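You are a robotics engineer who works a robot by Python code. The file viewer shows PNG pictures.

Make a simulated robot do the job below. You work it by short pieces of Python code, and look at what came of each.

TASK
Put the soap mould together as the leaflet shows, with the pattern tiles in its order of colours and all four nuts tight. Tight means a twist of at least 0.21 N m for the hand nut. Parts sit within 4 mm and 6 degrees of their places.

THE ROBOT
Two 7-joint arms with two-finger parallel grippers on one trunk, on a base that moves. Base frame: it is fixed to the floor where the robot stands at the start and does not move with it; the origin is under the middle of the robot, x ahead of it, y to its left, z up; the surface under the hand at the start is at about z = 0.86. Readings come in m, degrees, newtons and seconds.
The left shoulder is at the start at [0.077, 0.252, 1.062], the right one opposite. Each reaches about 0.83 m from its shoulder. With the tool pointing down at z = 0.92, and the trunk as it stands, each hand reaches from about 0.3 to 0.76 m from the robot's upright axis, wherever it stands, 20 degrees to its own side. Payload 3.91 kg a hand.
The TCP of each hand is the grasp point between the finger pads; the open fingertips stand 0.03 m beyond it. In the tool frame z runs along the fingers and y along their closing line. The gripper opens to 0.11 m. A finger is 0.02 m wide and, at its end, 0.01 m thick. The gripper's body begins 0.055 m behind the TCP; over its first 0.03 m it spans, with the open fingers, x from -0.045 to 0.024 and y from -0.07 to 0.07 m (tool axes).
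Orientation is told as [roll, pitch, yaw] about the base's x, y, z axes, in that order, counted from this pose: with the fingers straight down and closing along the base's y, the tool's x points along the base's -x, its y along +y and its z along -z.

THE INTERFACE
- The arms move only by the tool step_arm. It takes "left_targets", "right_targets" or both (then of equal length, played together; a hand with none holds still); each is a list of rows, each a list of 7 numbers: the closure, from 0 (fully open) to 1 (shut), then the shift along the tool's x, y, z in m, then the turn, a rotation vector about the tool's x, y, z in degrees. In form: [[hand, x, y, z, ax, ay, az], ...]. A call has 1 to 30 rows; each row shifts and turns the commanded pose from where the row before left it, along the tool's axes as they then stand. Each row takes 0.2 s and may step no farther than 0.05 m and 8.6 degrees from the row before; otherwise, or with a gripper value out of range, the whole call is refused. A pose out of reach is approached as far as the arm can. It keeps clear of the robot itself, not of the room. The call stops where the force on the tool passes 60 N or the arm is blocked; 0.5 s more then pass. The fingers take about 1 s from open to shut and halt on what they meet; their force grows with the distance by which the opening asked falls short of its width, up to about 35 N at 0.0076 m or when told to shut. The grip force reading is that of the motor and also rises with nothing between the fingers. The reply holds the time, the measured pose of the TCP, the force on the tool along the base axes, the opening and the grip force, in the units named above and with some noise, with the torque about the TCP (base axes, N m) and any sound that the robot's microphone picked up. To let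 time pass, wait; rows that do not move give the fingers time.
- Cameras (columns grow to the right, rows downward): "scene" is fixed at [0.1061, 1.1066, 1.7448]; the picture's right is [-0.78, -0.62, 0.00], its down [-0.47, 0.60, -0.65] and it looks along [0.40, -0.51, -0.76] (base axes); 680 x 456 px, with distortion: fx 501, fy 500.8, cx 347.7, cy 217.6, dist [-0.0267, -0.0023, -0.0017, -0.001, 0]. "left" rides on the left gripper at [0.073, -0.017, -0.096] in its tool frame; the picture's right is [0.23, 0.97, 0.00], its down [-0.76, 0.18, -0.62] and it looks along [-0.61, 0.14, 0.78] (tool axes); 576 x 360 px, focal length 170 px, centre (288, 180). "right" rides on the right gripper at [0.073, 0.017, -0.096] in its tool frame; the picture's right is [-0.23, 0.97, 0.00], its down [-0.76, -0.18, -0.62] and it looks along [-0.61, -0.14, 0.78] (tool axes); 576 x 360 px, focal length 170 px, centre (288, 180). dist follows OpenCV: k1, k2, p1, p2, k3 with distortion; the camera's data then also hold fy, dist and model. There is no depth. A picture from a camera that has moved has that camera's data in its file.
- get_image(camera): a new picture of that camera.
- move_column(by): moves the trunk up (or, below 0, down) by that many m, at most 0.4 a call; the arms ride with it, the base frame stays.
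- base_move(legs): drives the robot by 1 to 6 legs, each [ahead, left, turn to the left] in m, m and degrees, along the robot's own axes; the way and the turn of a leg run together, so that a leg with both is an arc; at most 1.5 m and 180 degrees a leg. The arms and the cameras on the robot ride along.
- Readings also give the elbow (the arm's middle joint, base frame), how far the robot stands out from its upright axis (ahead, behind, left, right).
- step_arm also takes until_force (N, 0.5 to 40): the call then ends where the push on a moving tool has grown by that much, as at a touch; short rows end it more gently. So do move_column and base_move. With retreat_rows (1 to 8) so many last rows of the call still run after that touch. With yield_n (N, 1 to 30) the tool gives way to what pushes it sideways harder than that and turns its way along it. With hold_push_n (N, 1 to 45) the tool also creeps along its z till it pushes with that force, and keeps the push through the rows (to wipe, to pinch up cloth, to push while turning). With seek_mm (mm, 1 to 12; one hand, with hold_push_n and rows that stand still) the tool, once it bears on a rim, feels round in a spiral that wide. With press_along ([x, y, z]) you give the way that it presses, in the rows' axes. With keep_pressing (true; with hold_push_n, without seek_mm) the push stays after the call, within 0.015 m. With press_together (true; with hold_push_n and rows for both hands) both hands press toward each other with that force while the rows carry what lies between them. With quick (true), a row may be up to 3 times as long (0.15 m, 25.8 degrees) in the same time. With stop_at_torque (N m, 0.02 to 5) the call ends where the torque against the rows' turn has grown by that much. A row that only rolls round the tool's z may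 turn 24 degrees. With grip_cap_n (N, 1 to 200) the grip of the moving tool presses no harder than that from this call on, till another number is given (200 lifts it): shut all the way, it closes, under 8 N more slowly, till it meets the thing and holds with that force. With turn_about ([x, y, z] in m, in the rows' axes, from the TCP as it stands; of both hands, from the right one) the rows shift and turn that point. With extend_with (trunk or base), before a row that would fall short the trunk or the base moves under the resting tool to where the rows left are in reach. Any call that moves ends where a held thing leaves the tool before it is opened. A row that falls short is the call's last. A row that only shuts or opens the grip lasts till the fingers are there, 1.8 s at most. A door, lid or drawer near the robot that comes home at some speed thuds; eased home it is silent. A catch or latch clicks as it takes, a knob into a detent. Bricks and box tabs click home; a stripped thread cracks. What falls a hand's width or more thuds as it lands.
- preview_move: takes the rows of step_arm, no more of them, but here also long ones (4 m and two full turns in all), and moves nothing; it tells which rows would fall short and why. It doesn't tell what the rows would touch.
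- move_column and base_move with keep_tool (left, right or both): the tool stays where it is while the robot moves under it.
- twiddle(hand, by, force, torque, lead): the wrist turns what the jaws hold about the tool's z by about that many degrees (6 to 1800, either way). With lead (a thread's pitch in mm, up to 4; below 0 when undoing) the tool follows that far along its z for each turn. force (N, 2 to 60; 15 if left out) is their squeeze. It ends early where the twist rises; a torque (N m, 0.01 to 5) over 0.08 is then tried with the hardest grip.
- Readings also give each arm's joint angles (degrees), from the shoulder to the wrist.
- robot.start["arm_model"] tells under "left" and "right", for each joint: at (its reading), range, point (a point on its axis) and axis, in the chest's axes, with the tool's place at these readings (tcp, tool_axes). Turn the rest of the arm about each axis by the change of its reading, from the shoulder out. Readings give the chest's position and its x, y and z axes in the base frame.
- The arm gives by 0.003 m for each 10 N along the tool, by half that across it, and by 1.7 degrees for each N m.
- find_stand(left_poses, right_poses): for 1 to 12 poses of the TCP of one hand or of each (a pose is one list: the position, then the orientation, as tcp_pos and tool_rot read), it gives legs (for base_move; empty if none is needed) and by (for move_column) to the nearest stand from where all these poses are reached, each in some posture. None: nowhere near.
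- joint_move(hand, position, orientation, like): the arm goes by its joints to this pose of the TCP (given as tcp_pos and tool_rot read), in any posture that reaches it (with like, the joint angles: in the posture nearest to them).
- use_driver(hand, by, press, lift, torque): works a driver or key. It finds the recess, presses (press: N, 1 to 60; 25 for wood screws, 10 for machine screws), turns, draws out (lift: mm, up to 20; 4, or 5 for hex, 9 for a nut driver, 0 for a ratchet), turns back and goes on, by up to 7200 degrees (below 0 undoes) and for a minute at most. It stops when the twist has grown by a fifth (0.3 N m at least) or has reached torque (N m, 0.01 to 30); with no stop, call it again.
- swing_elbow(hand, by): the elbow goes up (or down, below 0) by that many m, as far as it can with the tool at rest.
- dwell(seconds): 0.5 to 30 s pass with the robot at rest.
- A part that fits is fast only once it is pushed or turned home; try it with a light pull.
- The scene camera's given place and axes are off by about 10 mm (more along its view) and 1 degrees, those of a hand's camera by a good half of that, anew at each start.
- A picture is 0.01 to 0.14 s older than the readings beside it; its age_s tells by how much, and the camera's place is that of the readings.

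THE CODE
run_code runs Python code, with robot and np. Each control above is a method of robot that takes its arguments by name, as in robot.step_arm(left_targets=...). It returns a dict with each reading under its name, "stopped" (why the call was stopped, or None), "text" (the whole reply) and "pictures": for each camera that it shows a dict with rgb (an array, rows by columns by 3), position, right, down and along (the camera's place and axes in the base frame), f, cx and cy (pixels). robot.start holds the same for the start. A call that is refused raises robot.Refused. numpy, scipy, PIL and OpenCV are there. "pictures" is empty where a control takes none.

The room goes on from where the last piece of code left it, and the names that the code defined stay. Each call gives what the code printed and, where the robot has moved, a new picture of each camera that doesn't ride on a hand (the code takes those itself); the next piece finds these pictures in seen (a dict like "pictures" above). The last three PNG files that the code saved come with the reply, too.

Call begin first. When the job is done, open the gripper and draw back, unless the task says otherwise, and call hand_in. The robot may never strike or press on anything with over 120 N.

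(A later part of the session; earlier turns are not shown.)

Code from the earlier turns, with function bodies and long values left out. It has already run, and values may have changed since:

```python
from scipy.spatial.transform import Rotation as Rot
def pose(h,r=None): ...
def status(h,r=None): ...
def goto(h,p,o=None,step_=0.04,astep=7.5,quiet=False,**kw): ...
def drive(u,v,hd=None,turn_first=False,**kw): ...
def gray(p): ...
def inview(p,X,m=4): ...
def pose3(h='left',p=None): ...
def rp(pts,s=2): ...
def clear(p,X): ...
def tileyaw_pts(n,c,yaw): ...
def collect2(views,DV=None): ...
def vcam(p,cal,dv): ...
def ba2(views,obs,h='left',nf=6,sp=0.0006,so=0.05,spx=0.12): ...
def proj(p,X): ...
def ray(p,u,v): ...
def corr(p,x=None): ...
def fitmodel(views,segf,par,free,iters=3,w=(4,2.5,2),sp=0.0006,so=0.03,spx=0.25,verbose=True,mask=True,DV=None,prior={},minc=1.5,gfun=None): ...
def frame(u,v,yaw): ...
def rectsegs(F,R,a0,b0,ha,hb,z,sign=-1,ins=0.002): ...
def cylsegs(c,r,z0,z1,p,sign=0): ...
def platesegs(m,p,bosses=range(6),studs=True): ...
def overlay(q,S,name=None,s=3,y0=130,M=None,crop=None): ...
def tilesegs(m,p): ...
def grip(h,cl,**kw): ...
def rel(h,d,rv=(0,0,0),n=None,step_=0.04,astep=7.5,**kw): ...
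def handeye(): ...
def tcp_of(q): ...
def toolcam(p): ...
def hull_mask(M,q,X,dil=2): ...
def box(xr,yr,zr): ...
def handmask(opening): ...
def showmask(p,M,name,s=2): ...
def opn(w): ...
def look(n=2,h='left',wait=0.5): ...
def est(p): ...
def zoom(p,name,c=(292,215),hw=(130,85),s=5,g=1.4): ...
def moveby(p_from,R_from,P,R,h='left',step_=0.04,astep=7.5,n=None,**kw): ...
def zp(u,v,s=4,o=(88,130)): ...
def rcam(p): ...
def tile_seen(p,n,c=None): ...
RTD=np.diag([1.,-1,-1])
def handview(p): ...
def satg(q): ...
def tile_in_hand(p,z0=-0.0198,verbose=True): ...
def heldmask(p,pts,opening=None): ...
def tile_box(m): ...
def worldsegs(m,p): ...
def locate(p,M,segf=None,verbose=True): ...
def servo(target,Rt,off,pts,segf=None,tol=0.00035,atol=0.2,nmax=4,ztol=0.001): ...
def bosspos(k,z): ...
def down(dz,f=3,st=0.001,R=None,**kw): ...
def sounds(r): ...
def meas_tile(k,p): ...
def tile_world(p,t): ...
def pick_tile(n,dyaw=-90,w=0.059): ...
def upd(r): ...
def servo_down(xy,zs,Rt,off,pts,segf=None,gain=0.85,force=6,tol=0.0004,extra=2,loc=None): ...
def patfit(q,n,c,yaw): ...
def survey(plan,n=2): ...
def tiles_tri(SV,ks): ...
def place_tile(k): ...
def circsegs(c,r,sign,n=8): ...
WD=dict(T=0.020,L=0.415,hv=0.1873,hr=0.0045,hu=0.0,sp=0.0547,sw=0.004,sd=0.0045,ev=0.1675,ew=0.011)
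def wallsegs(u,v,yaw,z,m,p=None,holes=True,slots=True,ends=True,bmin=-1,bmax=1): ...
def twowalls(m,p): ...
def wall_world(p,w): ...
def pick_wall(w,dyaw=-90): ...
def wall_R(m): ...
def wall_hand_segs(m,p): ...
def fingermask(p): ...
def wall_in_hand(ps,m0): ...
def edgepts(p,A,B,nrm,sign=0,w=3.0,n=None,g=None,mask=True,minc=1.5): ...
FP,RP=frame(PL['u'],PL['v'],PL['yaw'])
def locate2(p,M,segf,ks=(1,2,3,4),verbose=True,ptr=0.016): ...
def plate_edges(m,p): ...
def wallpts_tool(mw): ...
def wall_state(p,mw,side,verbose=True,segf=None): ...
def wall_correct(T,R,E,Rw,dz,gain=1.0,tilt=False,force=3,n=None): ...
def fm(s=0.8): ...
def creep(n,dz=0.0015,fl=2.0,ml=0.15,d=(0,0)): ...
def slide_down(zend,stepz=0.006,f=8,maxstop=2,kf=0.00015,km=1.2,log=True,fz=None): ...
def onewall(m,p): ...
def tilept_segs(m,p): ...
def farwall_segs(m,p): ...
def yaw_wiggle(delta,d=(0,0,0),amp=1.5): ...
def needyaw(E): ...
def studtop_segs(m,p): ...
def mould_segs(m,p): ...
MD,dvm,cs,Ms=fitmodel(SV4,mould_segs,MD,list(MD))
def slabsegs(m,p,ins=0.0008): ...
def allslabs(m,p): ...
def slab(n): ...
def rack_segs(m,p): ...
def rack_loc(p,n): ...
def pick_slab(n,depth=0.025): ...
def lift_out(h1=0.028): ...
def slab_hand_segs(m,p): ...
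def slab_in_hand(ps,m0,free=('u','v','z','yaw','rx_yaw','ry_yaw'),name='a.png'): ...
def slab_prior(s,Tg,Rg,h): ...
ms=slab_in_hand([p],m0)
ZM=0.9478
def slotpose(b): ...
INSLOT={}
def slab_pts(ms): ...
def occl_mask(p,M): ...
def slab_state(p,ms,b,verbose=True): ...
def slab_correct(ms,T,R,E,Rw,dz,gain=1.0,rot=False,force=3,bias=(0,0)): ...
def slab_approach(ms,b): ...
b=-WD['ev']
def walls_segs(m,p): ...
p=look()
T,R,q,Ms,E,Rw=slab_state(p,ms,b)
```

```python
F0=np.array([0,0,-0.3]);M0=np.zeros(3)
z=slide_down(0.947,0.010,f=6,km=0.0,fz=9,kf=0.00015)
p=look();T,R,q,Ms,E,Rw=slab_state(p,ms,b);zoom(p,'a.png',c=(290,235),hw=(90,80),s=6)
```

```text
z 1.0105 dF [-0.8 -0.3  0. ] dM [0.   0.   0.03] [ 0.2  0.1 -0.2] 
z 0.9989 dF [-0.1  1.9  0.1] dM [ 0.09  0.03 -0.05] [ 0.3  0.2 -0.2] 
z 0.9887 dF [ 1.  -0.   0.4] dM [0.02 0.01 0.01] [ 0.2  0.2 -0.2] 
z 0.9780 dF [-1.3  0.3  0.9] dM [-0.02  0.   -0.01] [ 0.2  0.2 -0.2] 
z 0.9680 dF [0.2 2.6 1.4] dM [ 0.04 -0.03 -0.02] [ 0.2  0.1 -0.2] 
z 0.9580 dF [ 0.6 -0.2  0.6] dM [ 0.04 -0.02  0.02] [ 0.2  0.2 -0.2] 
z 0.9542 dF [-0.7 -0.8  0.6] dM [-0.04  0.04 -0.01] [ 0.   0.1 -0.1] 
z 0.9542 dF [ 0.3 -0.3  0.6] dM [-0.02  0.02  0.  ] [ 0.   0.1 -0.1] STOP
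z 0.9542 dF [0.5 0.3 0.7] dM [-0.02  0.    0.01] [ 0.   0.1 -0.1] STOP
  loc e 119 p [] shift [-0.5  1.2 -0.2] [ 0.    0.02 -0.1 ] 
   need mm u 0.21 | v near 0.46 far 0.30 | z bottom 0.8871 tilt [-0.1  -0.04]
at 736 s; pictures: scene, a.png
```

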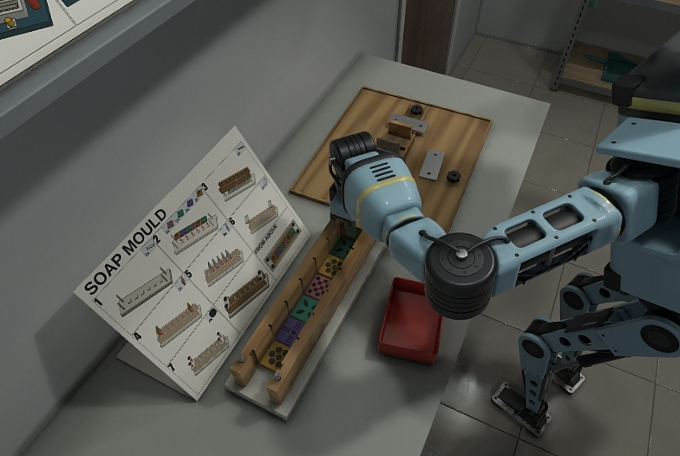

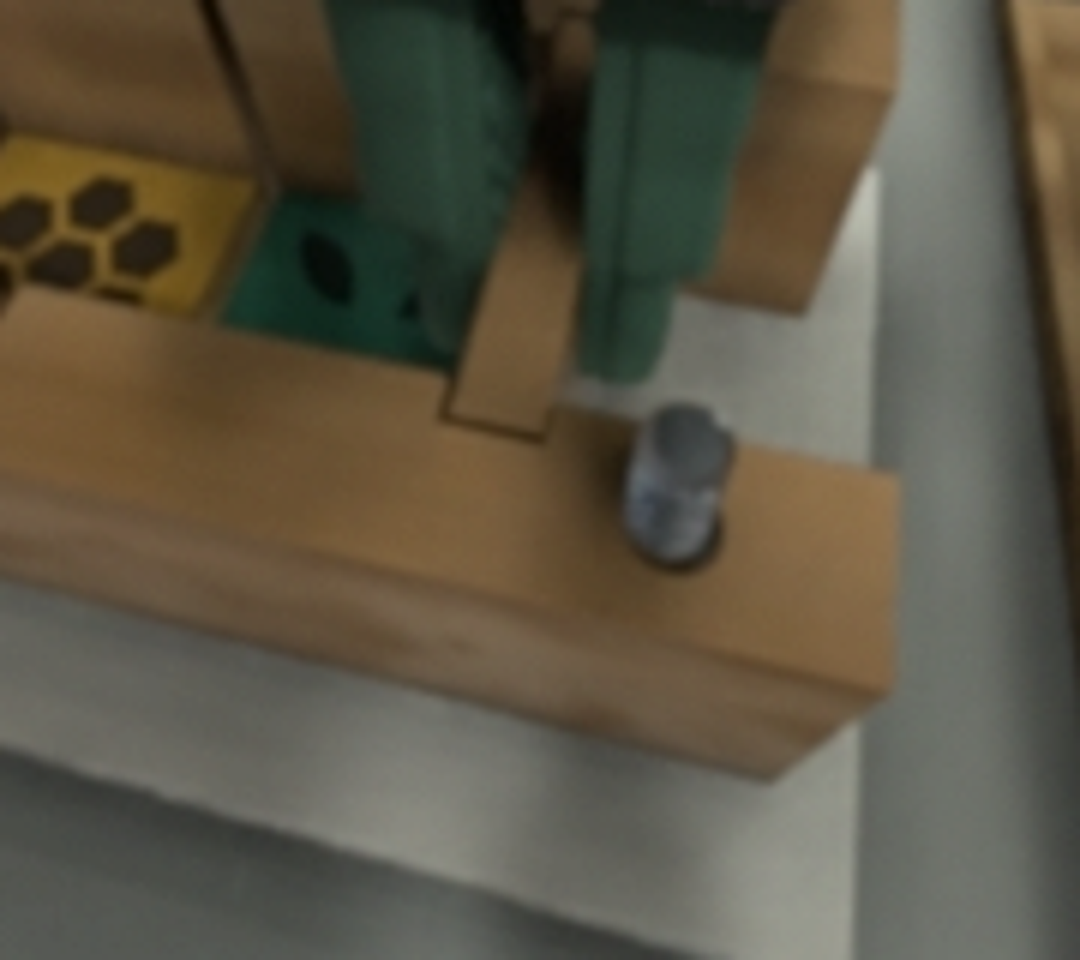

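```python
def release(w,up=0.035):
    grip('left',opn(w));r=rel('left',[0,0,up],step_=0.007,until_force=5)
    if r['stopped']: status('left');raise Exception('caught on release')
    rel('left',[0,0,1.05-pose('left')[0][2]],step_=0.03)
r=down(0.004,10,0.001);release(0.020);INSLOT[b]=(0.01,0.947)
s,Tg,Rg,pg=pick_slab('e2');lift_out()
goto('left',[0.62,0.385,1.05],[0,0,0],quiet=True)
p=look(3);ms=slab_in_hand([p],slab_prior(s,Tg,Rg,0.060),name='b.png')
drive(0.02,0.33,None)
b=WD['ev']
p,T,R,q,Ms,E,Rw=slab_approach(ms,b)
overlay(q,walls_segs(0,q),'a.png',M=Ms,s=6,crop=(220,150,450,310))
```

```text
loc e 130 p [] shift [-0.2 -0.2 -0.6] [ 0.06  0.05 -0.06] [ 0.0005 -0.0021  0.9794]
n 24 mad px 0.21 u=0.6559(0.1) v=0.0965(0.1) | dv rms [0. 0. 0.]
  loc e 135 p [] shift [ 0.2  0.4 -0.4] [-0.1   0.01 -0.07] [-0.9 -0.1 11. ] [-0.47 -0.12  1.81]
  loc e 150 p [] shift [ 0.1 -0.1 -0.6] [-0.02  0.06 -0.15] [-0.7  0.3  4.5] [-0.42 -0.02  1.73]
  loc e 156 p [] shift [ 0.1 -0.3 -1. ] [ 0.03  0.03 -0.19] [ 0.3  0.7 -0.5] [-0.39 -0.01  1.69]
left p [0.656  0.0978 0.9335] rpy [-0.5  0.   2.3] F [0.3 0.1 1.3] M [ 0.   -0.04 -0.01] open 0.0091 gf 34.7 | stop: None t 751.5
left p [0.6545 0.0957 1.0507] rpy [-0.4  0.   2.2] F [ 0.   0.2 -0.2] M [-0.06 -0.02  0.01] open 0.0091 gf 34.5 | stop: None t 755.7
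n 23 mad px 0.21 u=0.0002(0.2) v=0.0002(0.1) z=-0.0054(0.3) yaw=0.03(0.14) rx_yaw=-0.31(0.14) ry_yaw=0.03(0.10) | dv rms [0. 0. 0.]
base [  0.022   0.323 -21.2  ] None dt 2.4 [0.528, 0.28, 0.619, 0.623]
  loc e 93 p [] shift [ 0.4 -0.   0.1] [ 0.02 -0.01 -0.01] 
   need mm u -0.36 | v near -1.16 far -0.93 | z bottom 0.9717 tilt [-0.24 -0.26]
  loc e 95 p [] shift [-0.6  0.5  0.3] [ 0.02  0.01 -0.01] 
   need mm u -1.09 | v near -0.04 far 0.22 | z bottom 0.9606 tilt [-0.19 -0.31]
  loc e 96 p [] shift [0.6 0.1 0.2] [ 0.03 -0.01 -0.02] 
   need mm u -0.46 | v near 0.31 far 0.56 | z bottom 0.9537 tilt [-0.21 -0.25]
  loc e 96 p [] shift [-0.3  1.  -0.1] [0.02 0.01 0.01] 
   need mm u -0.35 | v near 0.27 far 0.50 | z bottom 0.9509 tilt [-0.23 -0.28]
at 768 s; pictures: scene, b.png, a.png
```

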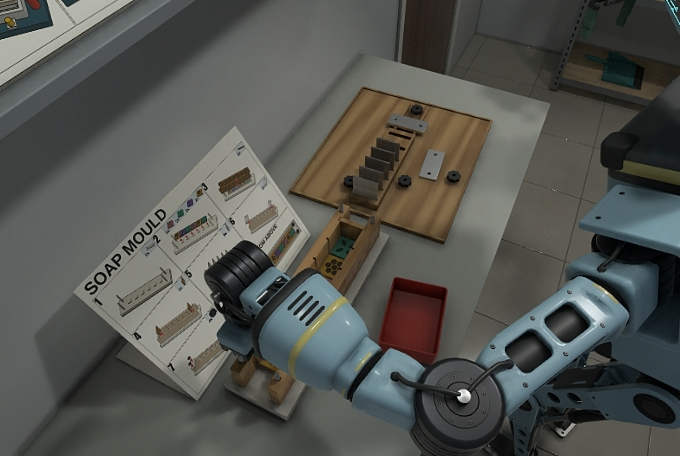

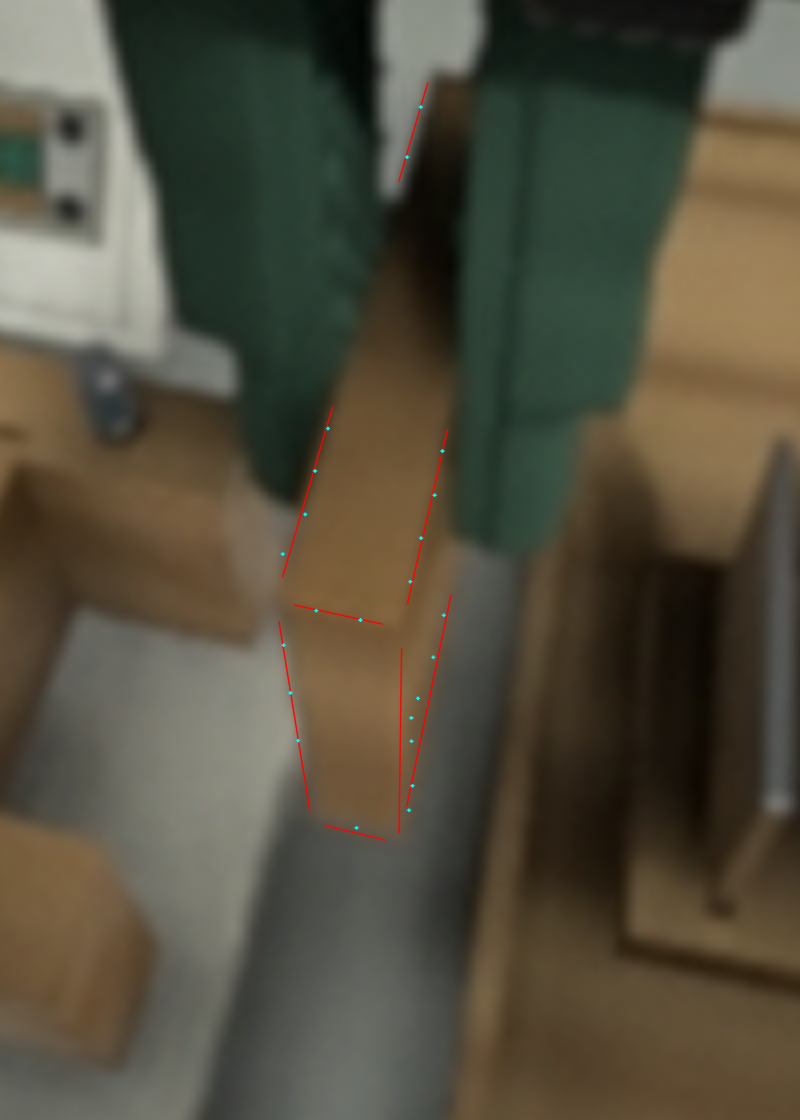

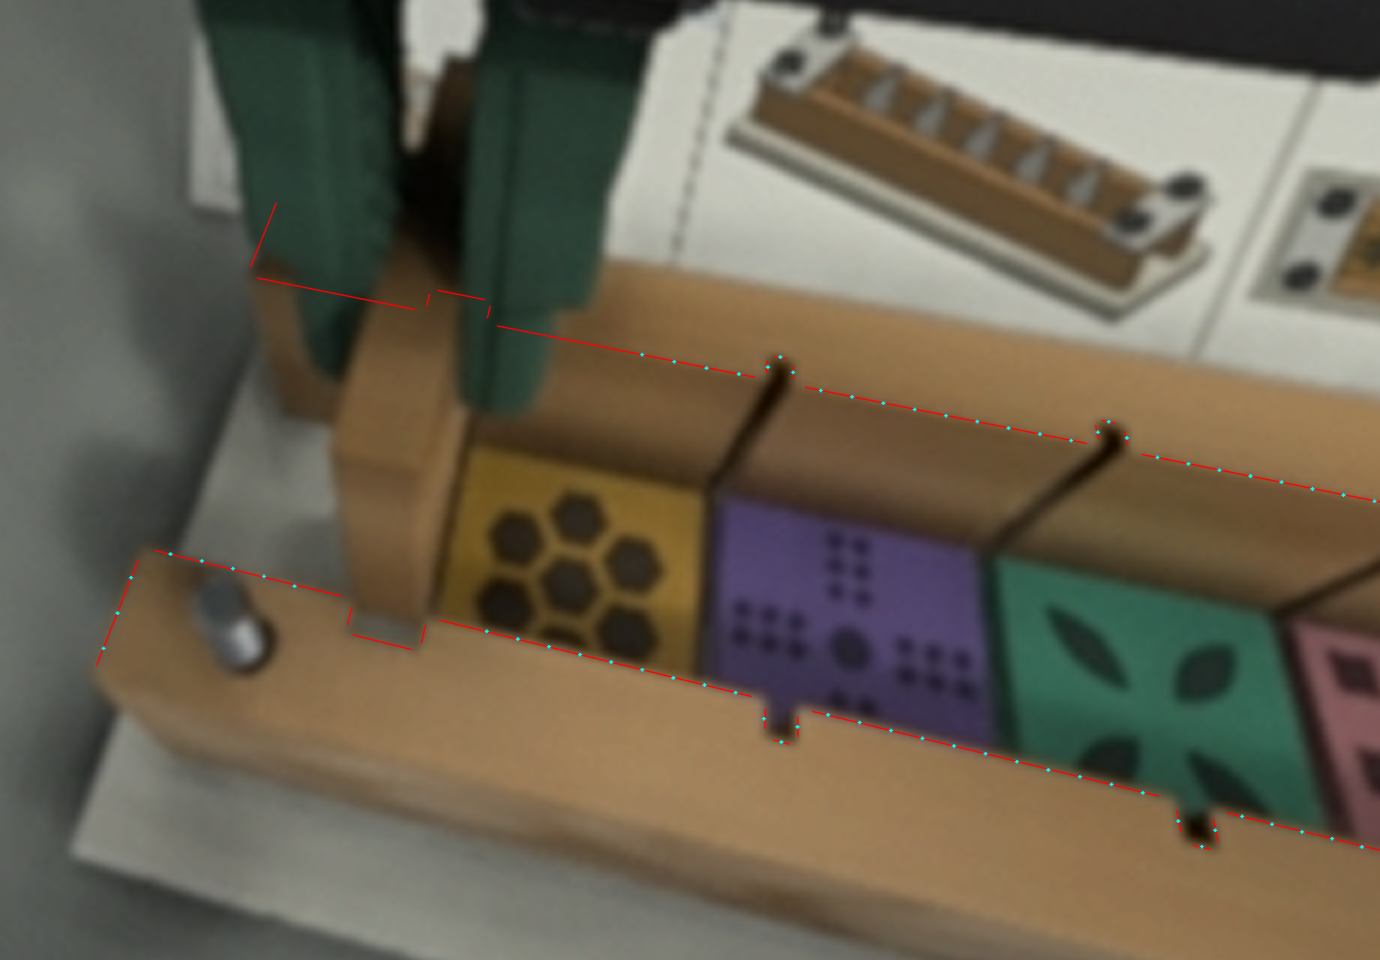

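```python
def slab_enter(ms,b,tries=4):
    global F0,M0
    p=look();T,R,q,Ms,E,Rw=slab_state(p,ms,b,verbose=False)
    for i in range(tries):
        e=E[:,:2].mean(0);d=RP@np.r_[e*(0.5 if i==0 else 0.8),0]
        rel('left',d+[0,0,-0.0005 if i==0 else 0.0012],n=1)
        r=down(E[:,2].min()-ZM+0.007,3,0.001)
        p=look();T,R,q,Ms,E,Rw=slab_state(p,ms,b)
        if E[:,2].min()<ZM-0.0035: return True
    zoom(p,'a.png',c=(290,235),hw=(70,70),s=7);return False
ok=slab_enter(ms,b);print(ok)
if ok:
    z=slide_down(0.947,0.010,f=6,km=0.0,fz=9,kf=0.00015)
    p=look();T,R,q,Ms,E,Rw=slab_state(p,ms,b);zoom(p,'a.png',c=(290,235),hw=(90,80),s=6)
```

```text
loc e 98 p [] shift [-0.4  0.6  0.1] [0.04 0.01 0.  ] 
   need mm u -0.54 | v near -0.31 far -0.06 | z bottom 0.9402 tilt [-0.25 -0.24]
True
z 1.0056 dF [-1.  -0.1 -0.6] dM [ 0.04 -0.02  0.01] [-0.1 -0.2 -0.5] 
z 0.9966 dF [-0.4 -0.2 -0.9] dM [0.   0.   0.04] [-0.1 -0.2 -0.5] 
z 0.9859 dF [-0.5  0.5  0.7] dM [-0.    0.03  0.02] [-0.1 -0.2 -0.5] 
z 0.9763 dF [-0.6  0.1  0. ] dM [0.   0.01 0.  ] [-0.1 -0.2 -0.5] 
z 0.9654 dF [ 0.  -0.4  1. ] dM [0.02 0.03 0.03] [-0.  -0.2 -0.5] 
z 0.9554 dF [ 0.1 -0.6  0.4] dM [ 0.04  0.02 -0.04] [-0.  -0.2 -0.5] 
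z 0.9532 dF [ 1.1 -0.2  0.8] dM [-0.05  0.02  0.01] [-0.1 -0.2 -0.5] 
z 0.9532 dF [-0.1 -0.2  0.4] dM [0.04 0.01 0.  ] [-0.1 -0.2 -0.5] STOP
z 0.9532 dF [0.2 0.9 0.5] dM [ 0.01  0.01 -0.03] [-0.1 -0.2 -0.5] STOP
  loc e 162 p [] shift [-0.3  0.9  0. ] [ 0.02 -0.06 -0.01] 
   need mm u -0.39 | v near -0.12 far 0.15 | z bottom 0.8875 tilt [-0.16 -0.24]
at 790 s; pictures: scene, a.png
```

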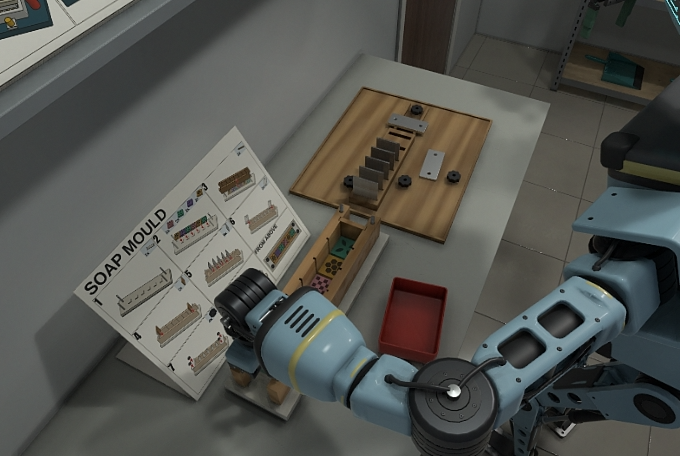

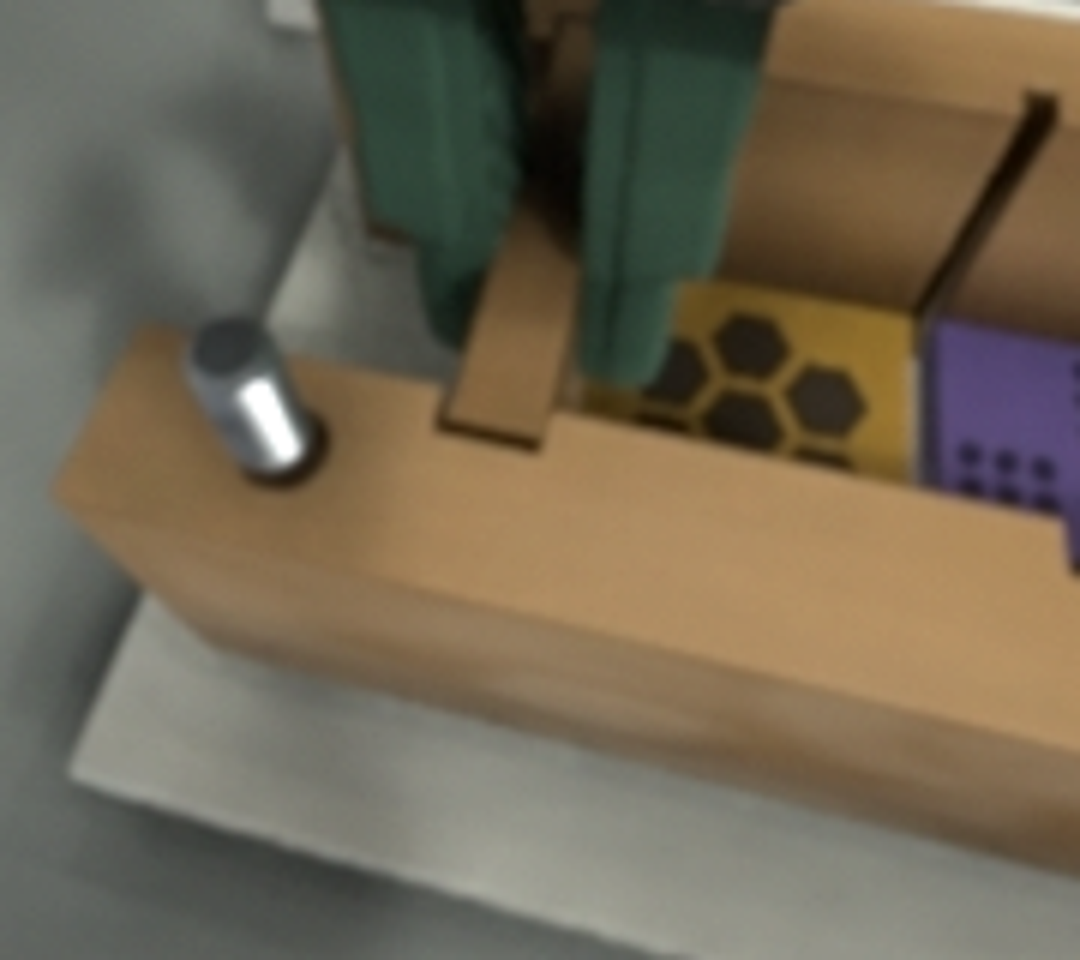

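```python
r=down(0.004,10,0.001);release(0.020);INSLOT[b]=(0.01,0.947)
goto('left',[0.62,0.60,1.05],[0,0,0],quiet=True)
drive(0.02,0.24,None)
s,Tg,Rg,pg=pick_slab('d1');lift_out()
goto('left',[0.62,0.385,1.07],[0,0,0],quiet=True)
p=look(3);zoom(p,'a.png',c=(290,235),hw=(60,85),s=8)
```

```text
base [  0.022   0.247 -21.1  ] None dt 2.0 [0.506, 0.28, 0.631, 0.623]
  loc e 121 p [] shift [-0.2  0.4 -0.5] [ 0.01  0.01 -0.  ] [0.0017 0.0013 0.995 ]
n 16 mad px 0.06 u=0.6484(0.2) v=0.3343(0.1) | dv rms [0. 0. 0.]
  loc e 144 p [] shift [ 0.8  0.3 -0.9] [-0.01 -0.02 -0.03] [ 1.4 -0.1 11.9] [0.12 0.14 1.82]
  loc e 144 p [] shift [ 0.2  0.7 -0.5] [0.01 0.   0.  ] [0.5 0.5 4.5] [0.09 0.09 1.78]
  loc e 142 p [] shift [ 0.1  0.5 -1.2] [-0.   -0.01 -0.02] [-0.5 -0.1  0.2] [0.07 0.11 1.79]
left p [0.648  0.3326 0.9522] rpy [-0.4  0.   2. ] F [-0.  -3.3  0.2] M [-0.12 -0.02 -0.09] open 0.0024 gf 35.5 | stop: None t 807.5
left p [0.6448 0.334  1.0523] rpy [-0.2  0.1  2.1] F [ 0.4 -0.3 -1.4] M [0.   0.02 0.  ] open 0.0024 gf 34.5 | stop: None t 811.5
at 813 s; pictures: scene, a.png
```

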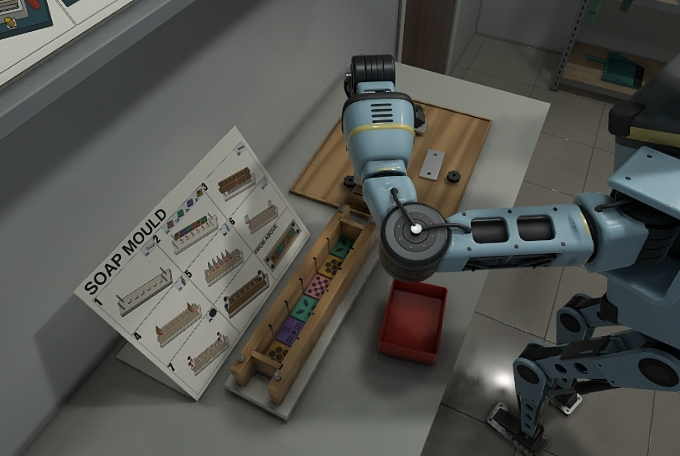

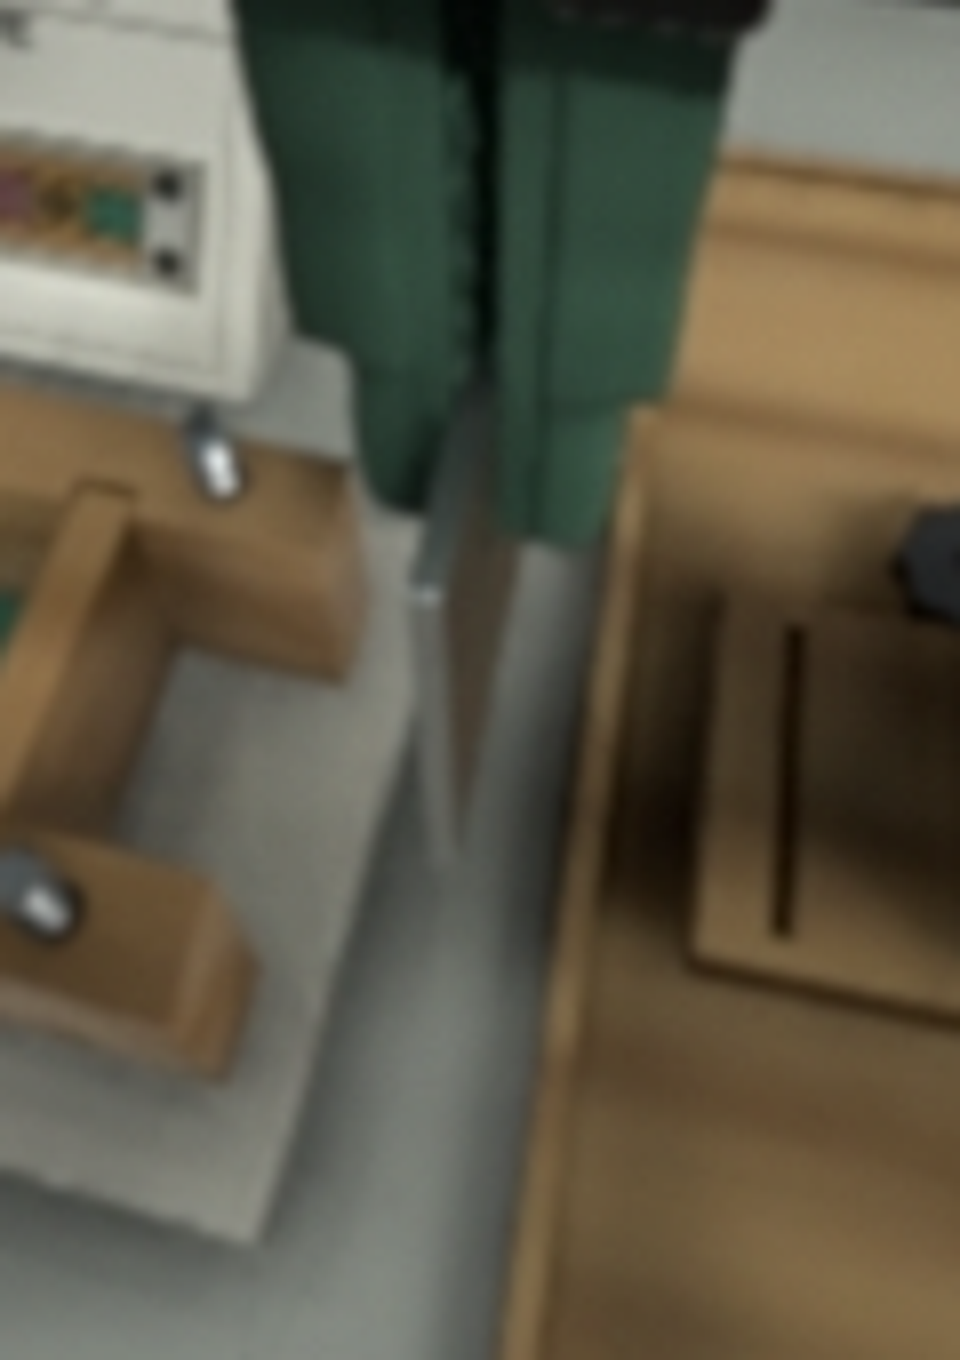

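```python
goto('left',[0.45,0.58,1.07],[0,0,0],quiet=True)
p2=look(3)
m0=slab_prior(s,Tg,Rg,0.078);print(m0)
ms=slab_in_hand([p2,p],m0,free=('u','v','z','yaw','rx_yaw','ry_yaw','h'))
zoom(p2,'b.png',c=(290,235),hw=(60,85),s=8)
```

```text
{'u': np.float64(-0.0009659805751575159), 'v': 0.0, 'z': np.float64(-0.006212727333659962), 'yaw': 0.0, 'rx_yaw': 0.0, 'ry_yaw': np.float64(0.029926330251544942), 'w': 0.0598, 't': 0.003, 'h': 0.078}
n 47 mad px 0.14 u=-0.0014(0.2) v=0.0001(0.1) z=-0.0061(0.4) yaw=0.03(0.16) rx_yaw=-0.07(0.08) ry_yaw=0.02(0.10) h=0.0805(1.3) | dv rms [0. 0. 0.]
at 815 s; pictures: scene, a.png, b.png
```

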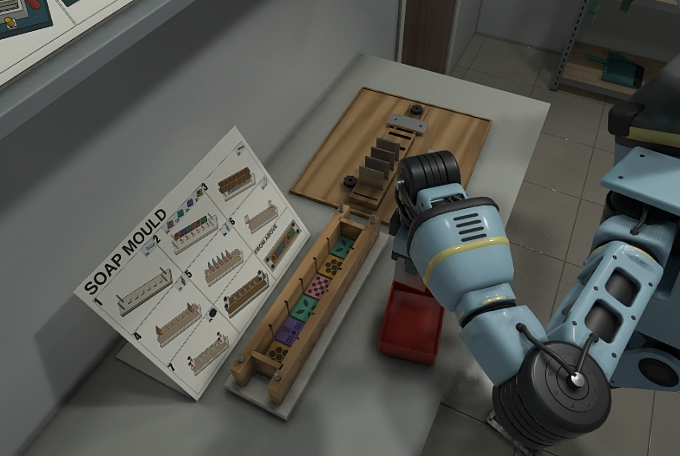

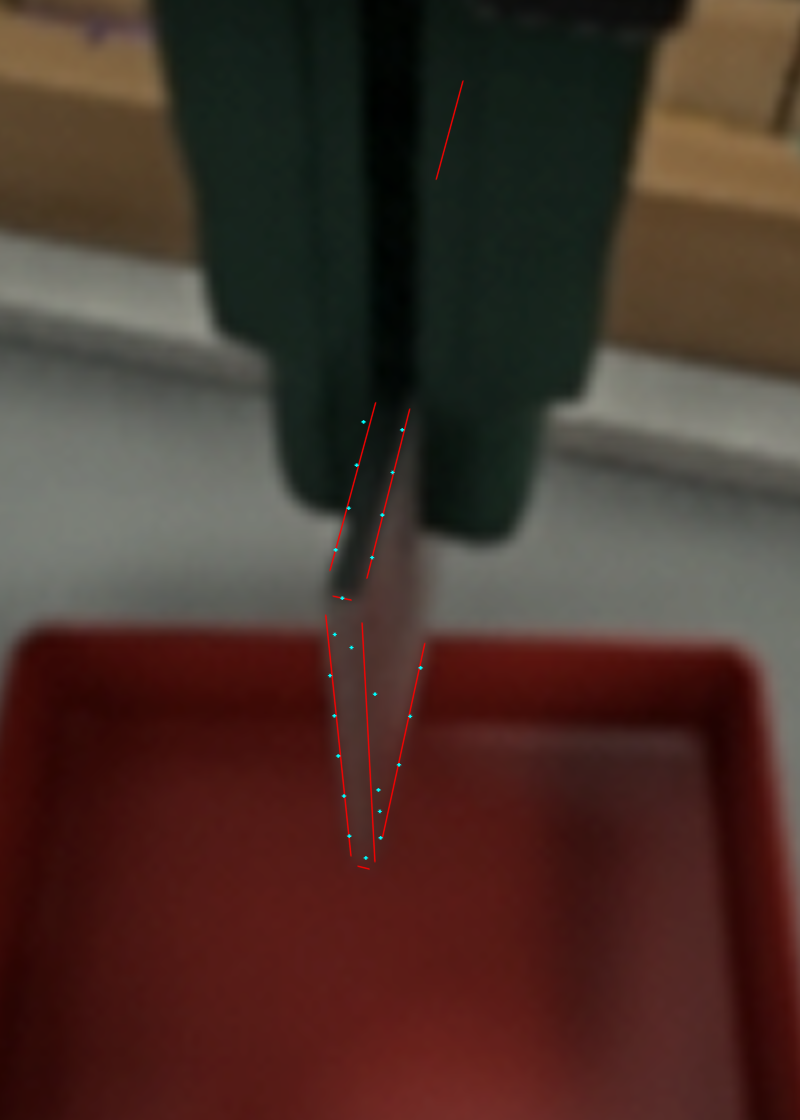

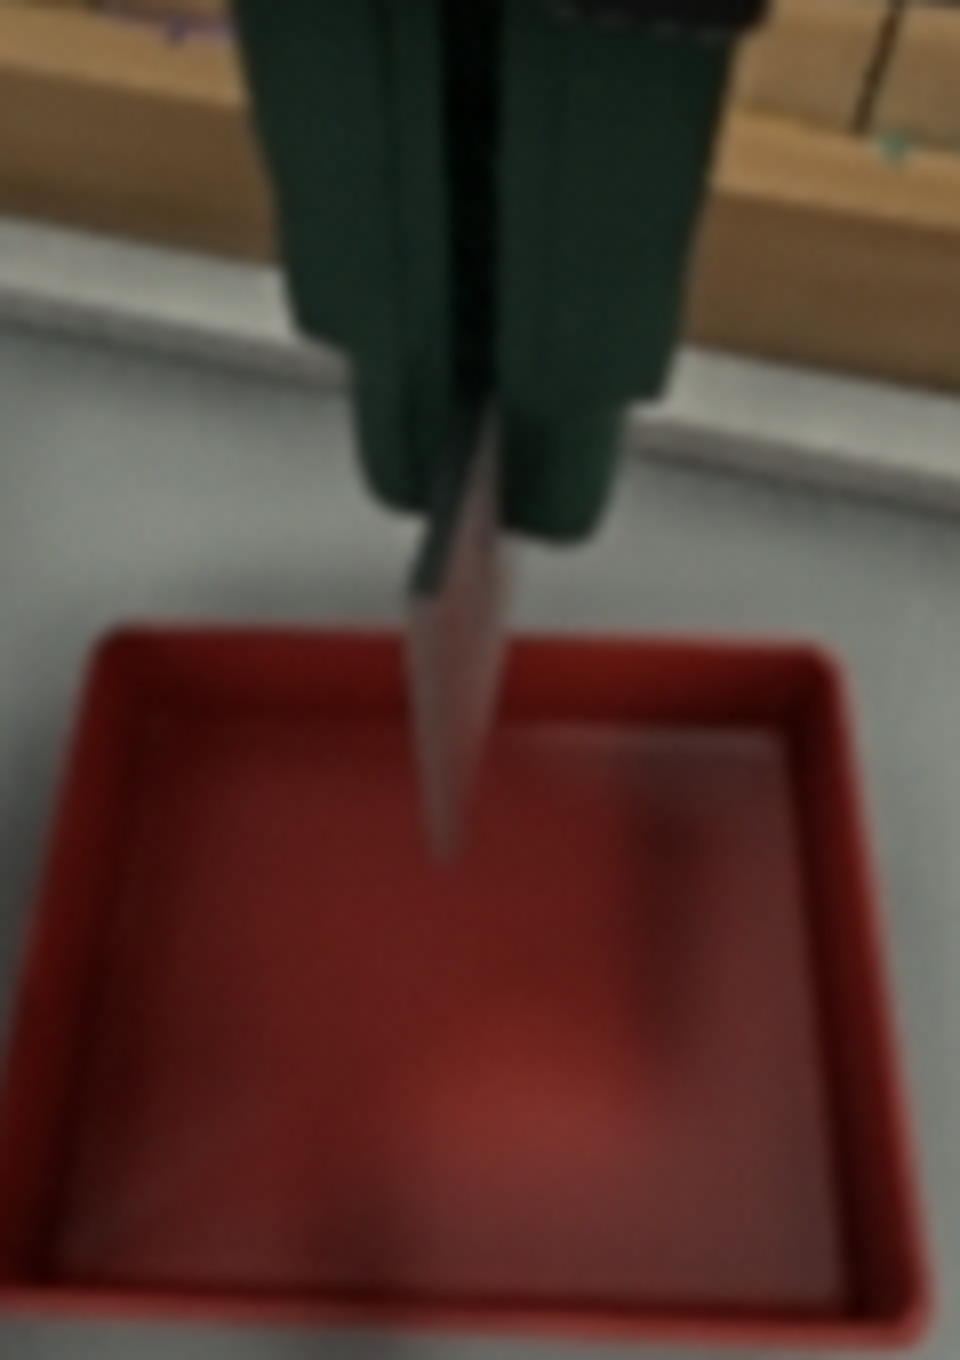

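```python
ms.update(h=0.078,u=-0.001)
b=2*WD['sp']
p,T,R,q,Ms,E,Rw=slab_approach(ms,b)
overlay(q,walls_segs(0,q),'b.png',M=Ms,s=6,crop=(180,170,410,310))
ok=slab_enter(ms,b);print(ok)
if ok:
    F0=np.array([0,0,-1.0])
    z=slide_down(0.966,0.010,f=6,km=0.0,fz=9,kf=0.00015)
    p=look();T,R,q,Ms,E,Rw=slab_state(p,ms,b);zoom(p,'a.png',c=(290,235),hw=(90,80),s=6)
```

```text
loc e 110 p [] shift [ 0.1  0.9 -0.6] [-0.01 -0.    0.02] 
   need mm u -0.77 | v near 0.23 far 0.58 | z bottom 0.9716 tilt [ 0.29 -0.15]
  loc e 105 p [] shift [ 0.1  0.4 -0.6] [ 0.02  0.   -0.07] 
   need mm u -0.42 | v near -0.20 far -0.37 | z bottom 0.9592 tilt [ 0.23 -0.04]
  loc e 115 p [] shift [-0.3  0.5 -0.3] [ 0.01  0.   -0.  ] 
   need mm u 0.19 | v near 0.59 far 0.42 | z bottom 0.9533 tilt [ 0.26 -0.06]
  loc e 116 p [] shift [-0.8  1.6  0. ] [ 0.02 -0.   -0.04] 
   need mm u 0.04 | v near 0.49 far 0.32 | z bottom 0.9514 tilt [ 0.27 -0.03]
  loc e 125 p [] shift [-0.2  1.  -0.3] [ 0.02 -0.01 -0.02] 
   need mm u -0.04 | v near 0.01 far -0.15 | z bottom 0.9405 tilt [ 0.25 -0.05]
True
z 1.0248 dF [-0.1 -0.4  0. ] dM [ 0.04 -0.02  0.03] [-0.1  0.3  0. ] 
z 1.0143 dF [-0.3 -0.1 -1.2] dM [ 0.03 -0.01 -0.01] [-0.1  0.3  0. ] 
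z 1.0055 dF [ 0.1 -1.5 -0.6] dM [-0.02  0.   -0.05] [-0.1  0.3  0. ] 
z 0.9945 dF [-0.7 -0.6 -0.2] dM [ 0.01 -0.01  0.  ] [-0.1  0.3  0. ] 
z 0.9834 dF [ 0.1  0.2 -0.4] dM [-0.04  0.02  0.  ] [-0.1  0.3  0. ] 
z 0.9730 dF [ 0.1  0.6 -0.1] dM [ 0.02 -0.02 -0.04] [-0.1  0.3  0. ] 
z 0.9725 dF [-0.3  0.9  1.4] dM [ 0.02 -0.06  0.02] [ 0.1 -0.1 -0.1] STOP
z 0.9726 dF [ 0.3 -0.3  1.9] dM [-0.01 -0.02 -0.03] [ 0.   0.  -0.1] STOP
  loc e 194 p [] shift [-0.1  1.   0.1] [-0.07 -0.03 -0.07] 
   need mm u -0.19 | v near -0.40 far -0.54 | z bottom 0.8872 tilt [-0.05 -0.05]
at 842 s; pictures: scene, b.png, a.png
```

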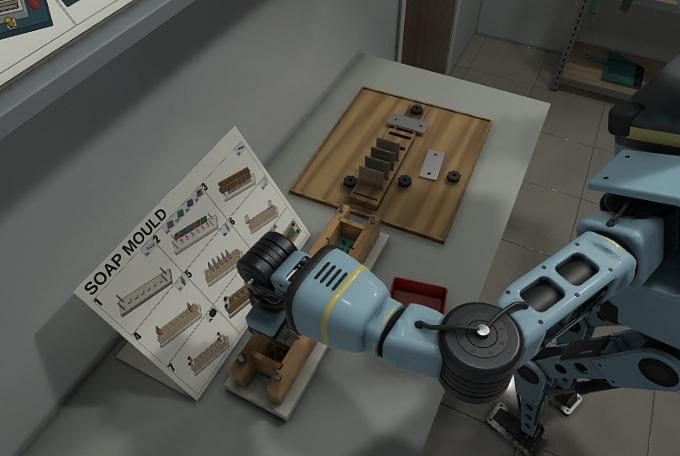

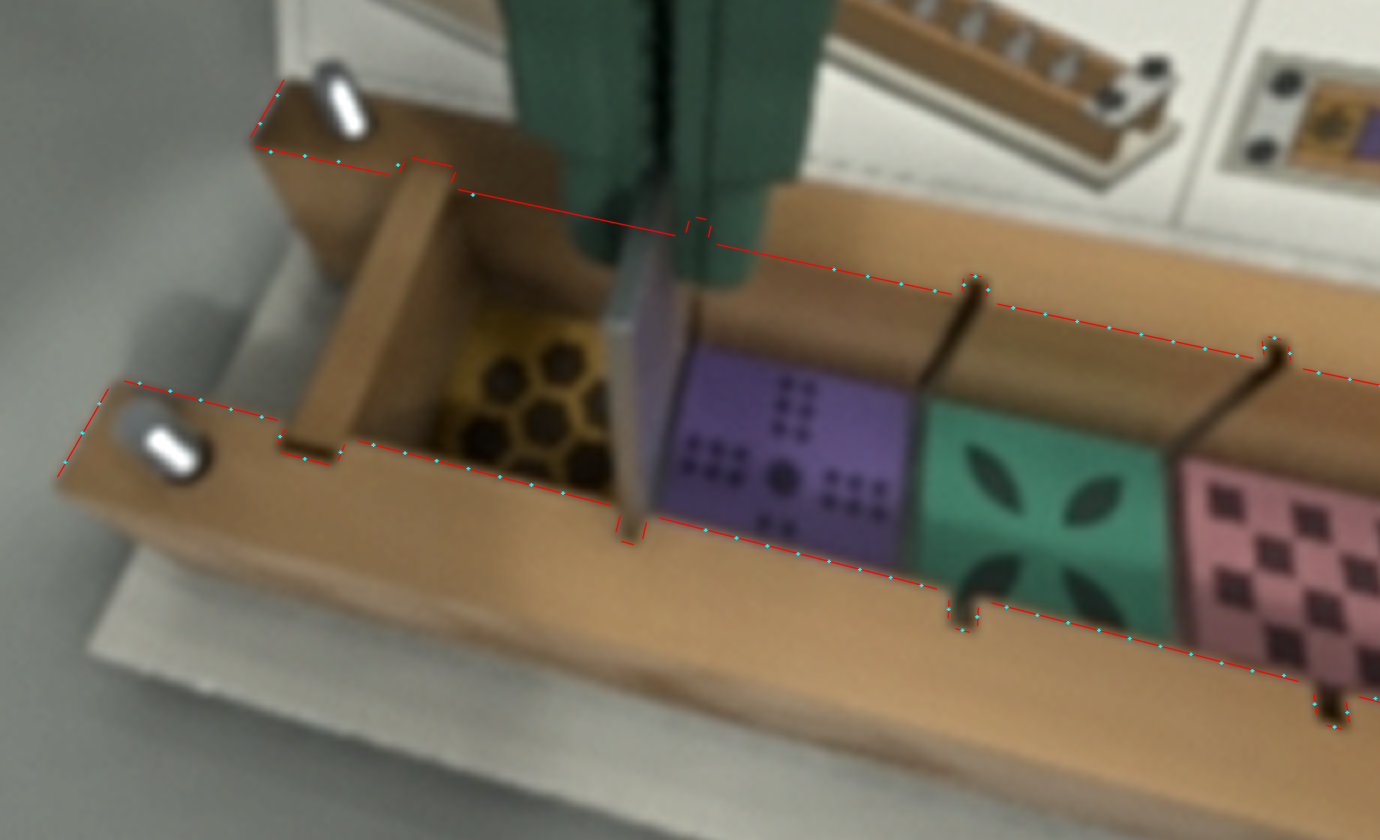

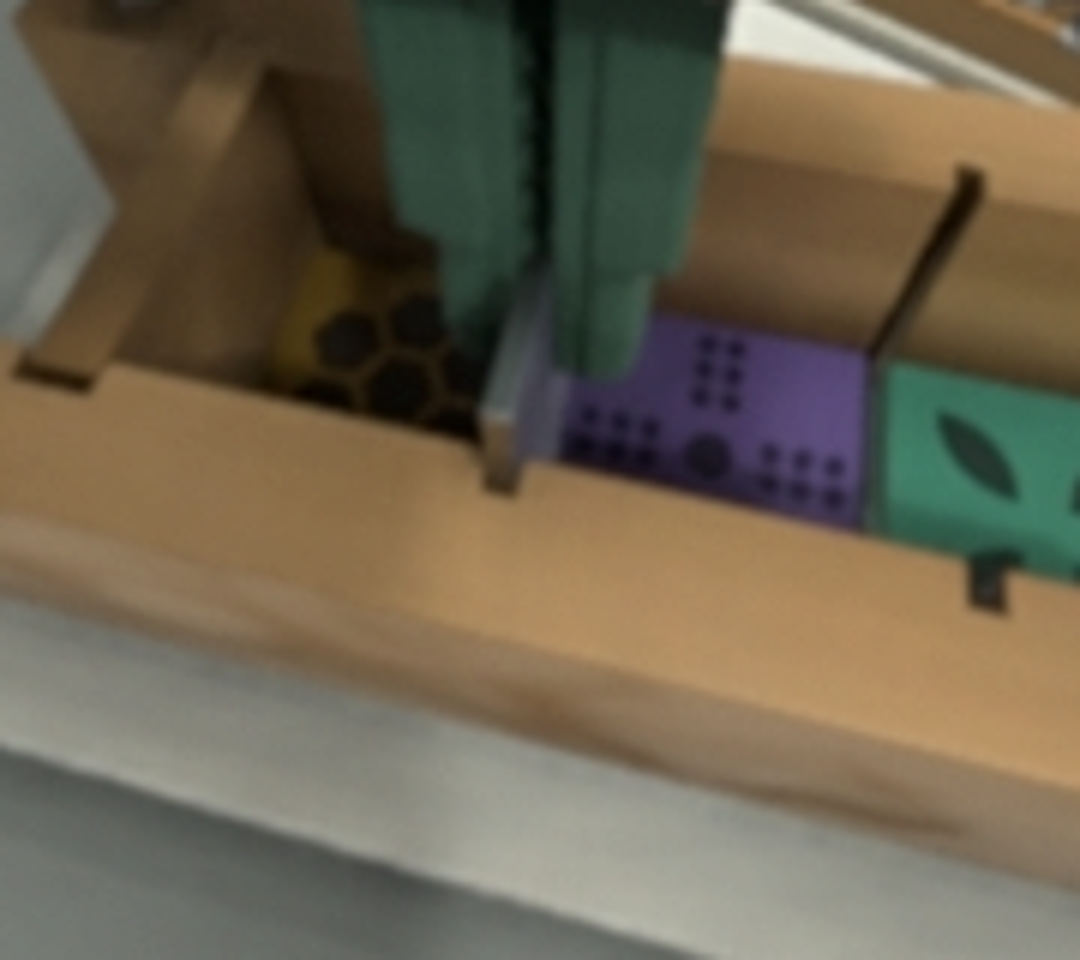

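```python
r=down(0.004,10,0.001);release(0.015);INSLOT[b]=(0.003,0.966)
def do_divider(n,b):
    global F0,ms,p
    s,Tg,Rg,pg=pick_slab(n);lift_out()
    goto('left',[0.62,0.385,1.07],[0,0,0],quiet=True);p1=look(3)
    goto('left',[0.50,0.50,1.07],[0,0,0],quiet=True);p2=look(3)
    m0=slab_prior(s,Tg,Rg,0.078);ms=slab_in_hand([p1,p2],m0,name=None)
    print('prior u %.4f'%m0['u']);ms['u']=0.5*(ms['u']+0.0004+m0['u'])
    assert abs(ms['v'])<0.0008 and abs(ms['rx_yaw'])<0.6
    p,T,R,q,Ms,E,Rw=slab_approach(ms,b)
    if not slab_enter(ms,b): raise Exception('did not enter')
    F0=np.array([0,0,-1.0])
    z=slide_down(0.966,0.010,f=6,km=0.0,fz=9,kf=0.00015,log=False)
    p=look();T,R,q,Ms,E,Rw=slab_state(p,ms,b);zoom(p,'a.png',c=(290,235),hw=(90,80),s=5)
    if E[:,2].min()>0.890: status('left');raise Exception('not down')
    r=down(0.004,10,0.001);release(0.015);INSLOT[b]=(0.003,0.966)
do_divider('d2',WD['sp'])
do_divider('d3',0.0)
```

```text
loc e 77 p [] shift [-0.2  1.  -0.6] [0.01 0.02 0.02] [0.0014 0.0013 0.9966]
n 17 mad px 0.04 u=0.6496(0.2) v=0.2983(0.1) | dv rms [0. 0. 0.]
  loc e 97 p [] shift [-0.   0.3 -0.7] [ 0.    0.   -0.01] [-1.2 -1.5 12.3] [ 0.23 -0.24  2.07]
  loc e 101 p [] shift [ 0.6 -0.  -1. ] [-0.   -0.   -0.03] [0.2 0.2 4.1] [ 0.21 -0.25  2.12]
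  loc e 101 p [] shift [ 0.2  1.1 -1.1] [-0.   -0.01 -0.  ] [-0.4 -0.1  0.1] [ 0.21 -0.21  2.11]
left p [0.6488 0.2975 0.9525] rpy [-0.3 -0.3  1.9] F [ 1.1 -1.8  0.6] M [-0.16 -0.03 -0.06] open 0.0027 gf 34.5 | stop: None t 857.5
left p [0.649  0.2946 1.051 ] rpy [-0.  -0.3  2. ] F [ 0.1  0.1 -0.9] M [-0.01  0.    0.03] open 0.0027 gf 34.7 | stop: None t 861.5
n 42 mad px 0.12 u=-0.0012(0.2) v=0.0001(0.1) z=-0.0064(0.4) yaw=-0.04(0.16) rx_yaw=0.01(0.07) ry_yaw=-0.27(0.09) | dv rms [0. 0. 0.]
prior u -0.0007
  loc e 107 p [] shift [-0.4  1.3 -0.6] [ 0.03  0.01 -0.02] 
   need mm u 0.03 | v near -2.21 far -1.77 | z bottom 0.9706 tilt [ 0.68 -0.01]
  loc e 117 p [] shift [-0.9  1.6  0.2] [ 0.01  0.01 -0.09] 
   need mm u 0.60 | v near 0.37 far 0.27 | z bottom 0.9620 tilt [ 0.14 -0.27]
  loc e 116 p [] shift [-0.5  0.4  0.2] [ 0.   -0.   -0.13] 
   need mm u 0.05 | v near 0.40 far 0.31 | z bottom 0.9532 tilt [ 0.11 -0.29]
  loc e 117 p [] shift [-1.   0.2  0.1] [-0.    0.02 -0.06] 
   need mm u -0.01 | v near 0.35 far 0.26 | z bottom 0.9509 tilt [ 0.01 -0.31]
  loc e 126 p [] shift [-0.2  0.9 -0.2] [-0.01  0.   -0.1 ] 
   need mm u -0.06 | v near -0.25 far -0.35 | z bottom 0.9404 tilt [ 0.03 -0.3 ]
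  loc e 212 p [] shift [0.1 1.1 0.2] [-0.03 -0.01 -0.12] 
   need mm u -1.29 | v near -0.49 far -0.58 | z bottom 0.8869 tilt [-0.16  0.11]
  loc e 57 p [] shift [ 0.9 -0.2 -0.4] [ 0.01 -0.01 -0.01] [0.0004 0.002  0.9958]
n 15 mad px 0.05 u=0.6505(0.2) v=0.2622(0.1) | dv rms [0. 0. 0.]
  loc e 68 p [] shift [ 0.6 -0.  -0.2] [ 0.01 -0.   -0.03] [ 0.1  0.5 10. ] [-0.14  0.11  1.54]
  loc e 64 p [] shift [-0.2 -0.5 -0.4] [ 0.    0.01 -0.04] [ 0.8 -0.3  4.3] [-0.12  0.1   1.51]
  loc e 62 p [] shift [-0.6  0.  -0. ] [-0. -0.  0.] [-1.6  0.3  0.4] [-0.11  0.1   1.49]
left p [0.651  0.2606 0.9522] rpy [-0.3 -0.2  1.6] F [ 0.5 -3.3 -0.4] M [-0.19 -0.04  0.05] open 0.0026 gf 35.5 | stop: None t 908.5
left p [0.6502 0.2624 1.0498] rpy [0.2 0.  1.6] F [-0.5 -0.1 -1.8] M [-0.01 -0.02  0.01] open 0.0026 gf 34.3 | stop: None t 912.4
n 42 mad px 0.06 u=-0.0007(0.2) v=0.0001(0.1) z=-0.0057(0.4) yaw=-0.02(0.16) rx_yaw=-0.03(0.07) ry_yaw=-0.22(0.09) | dv rms [0. 0. 0.]
prior u 0.0001
  loc e 102 p [] shift [0.2 0.8 0.2] [ 0.01 -0.02 -0.02] 
   need mm u 0.93 | v near -3.02 far -2.82 | z bottom 0.9706 tilt [ 0.27 -0.03]
  loc e 112 p [] shift [-0.2  1.3 -0.2] [-0.    0.   -0.03] 
   need mm u 0.80 | v near -0.53 far -0.35 | z bottom 0.9601 tilt [ 0.26 -0.01]
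  loc e 109 p [] shift [-0.6  0.9  0.2] [-0.02  0.   -0.04] 
   need mm u 0.64 | v near -0.54 far -0.33 | z bottom 0.9534 tilt [0.25 0.01]
  loc e 112 p [] shift [-0.3  0.3 -0.1] [-0.01  0.01 -0.01] 
   need mm u -0.83 | v near -0.14 far 0.09 | z bottom 0.9511 tilt [0.17 0.04]
  loc e 122 p [] shift [-0.9  0.8  0.1] [-0.03  0.   -0.07] 
   need mm u 0.48 | v near -0.45 far -0.25 | z bottom 0.9407 tilt [0.27 0.02]
  loc e 202 p [] shift [-0.4  0.3  0.3] [-0.01  0.01 -0.1 ] 
   need mm u 0.44 | v near -0.14 far 0.08 | z bottom 0.8879 tilt [0.15 0.06]
at 949 s; pictures: scene, a.png
```

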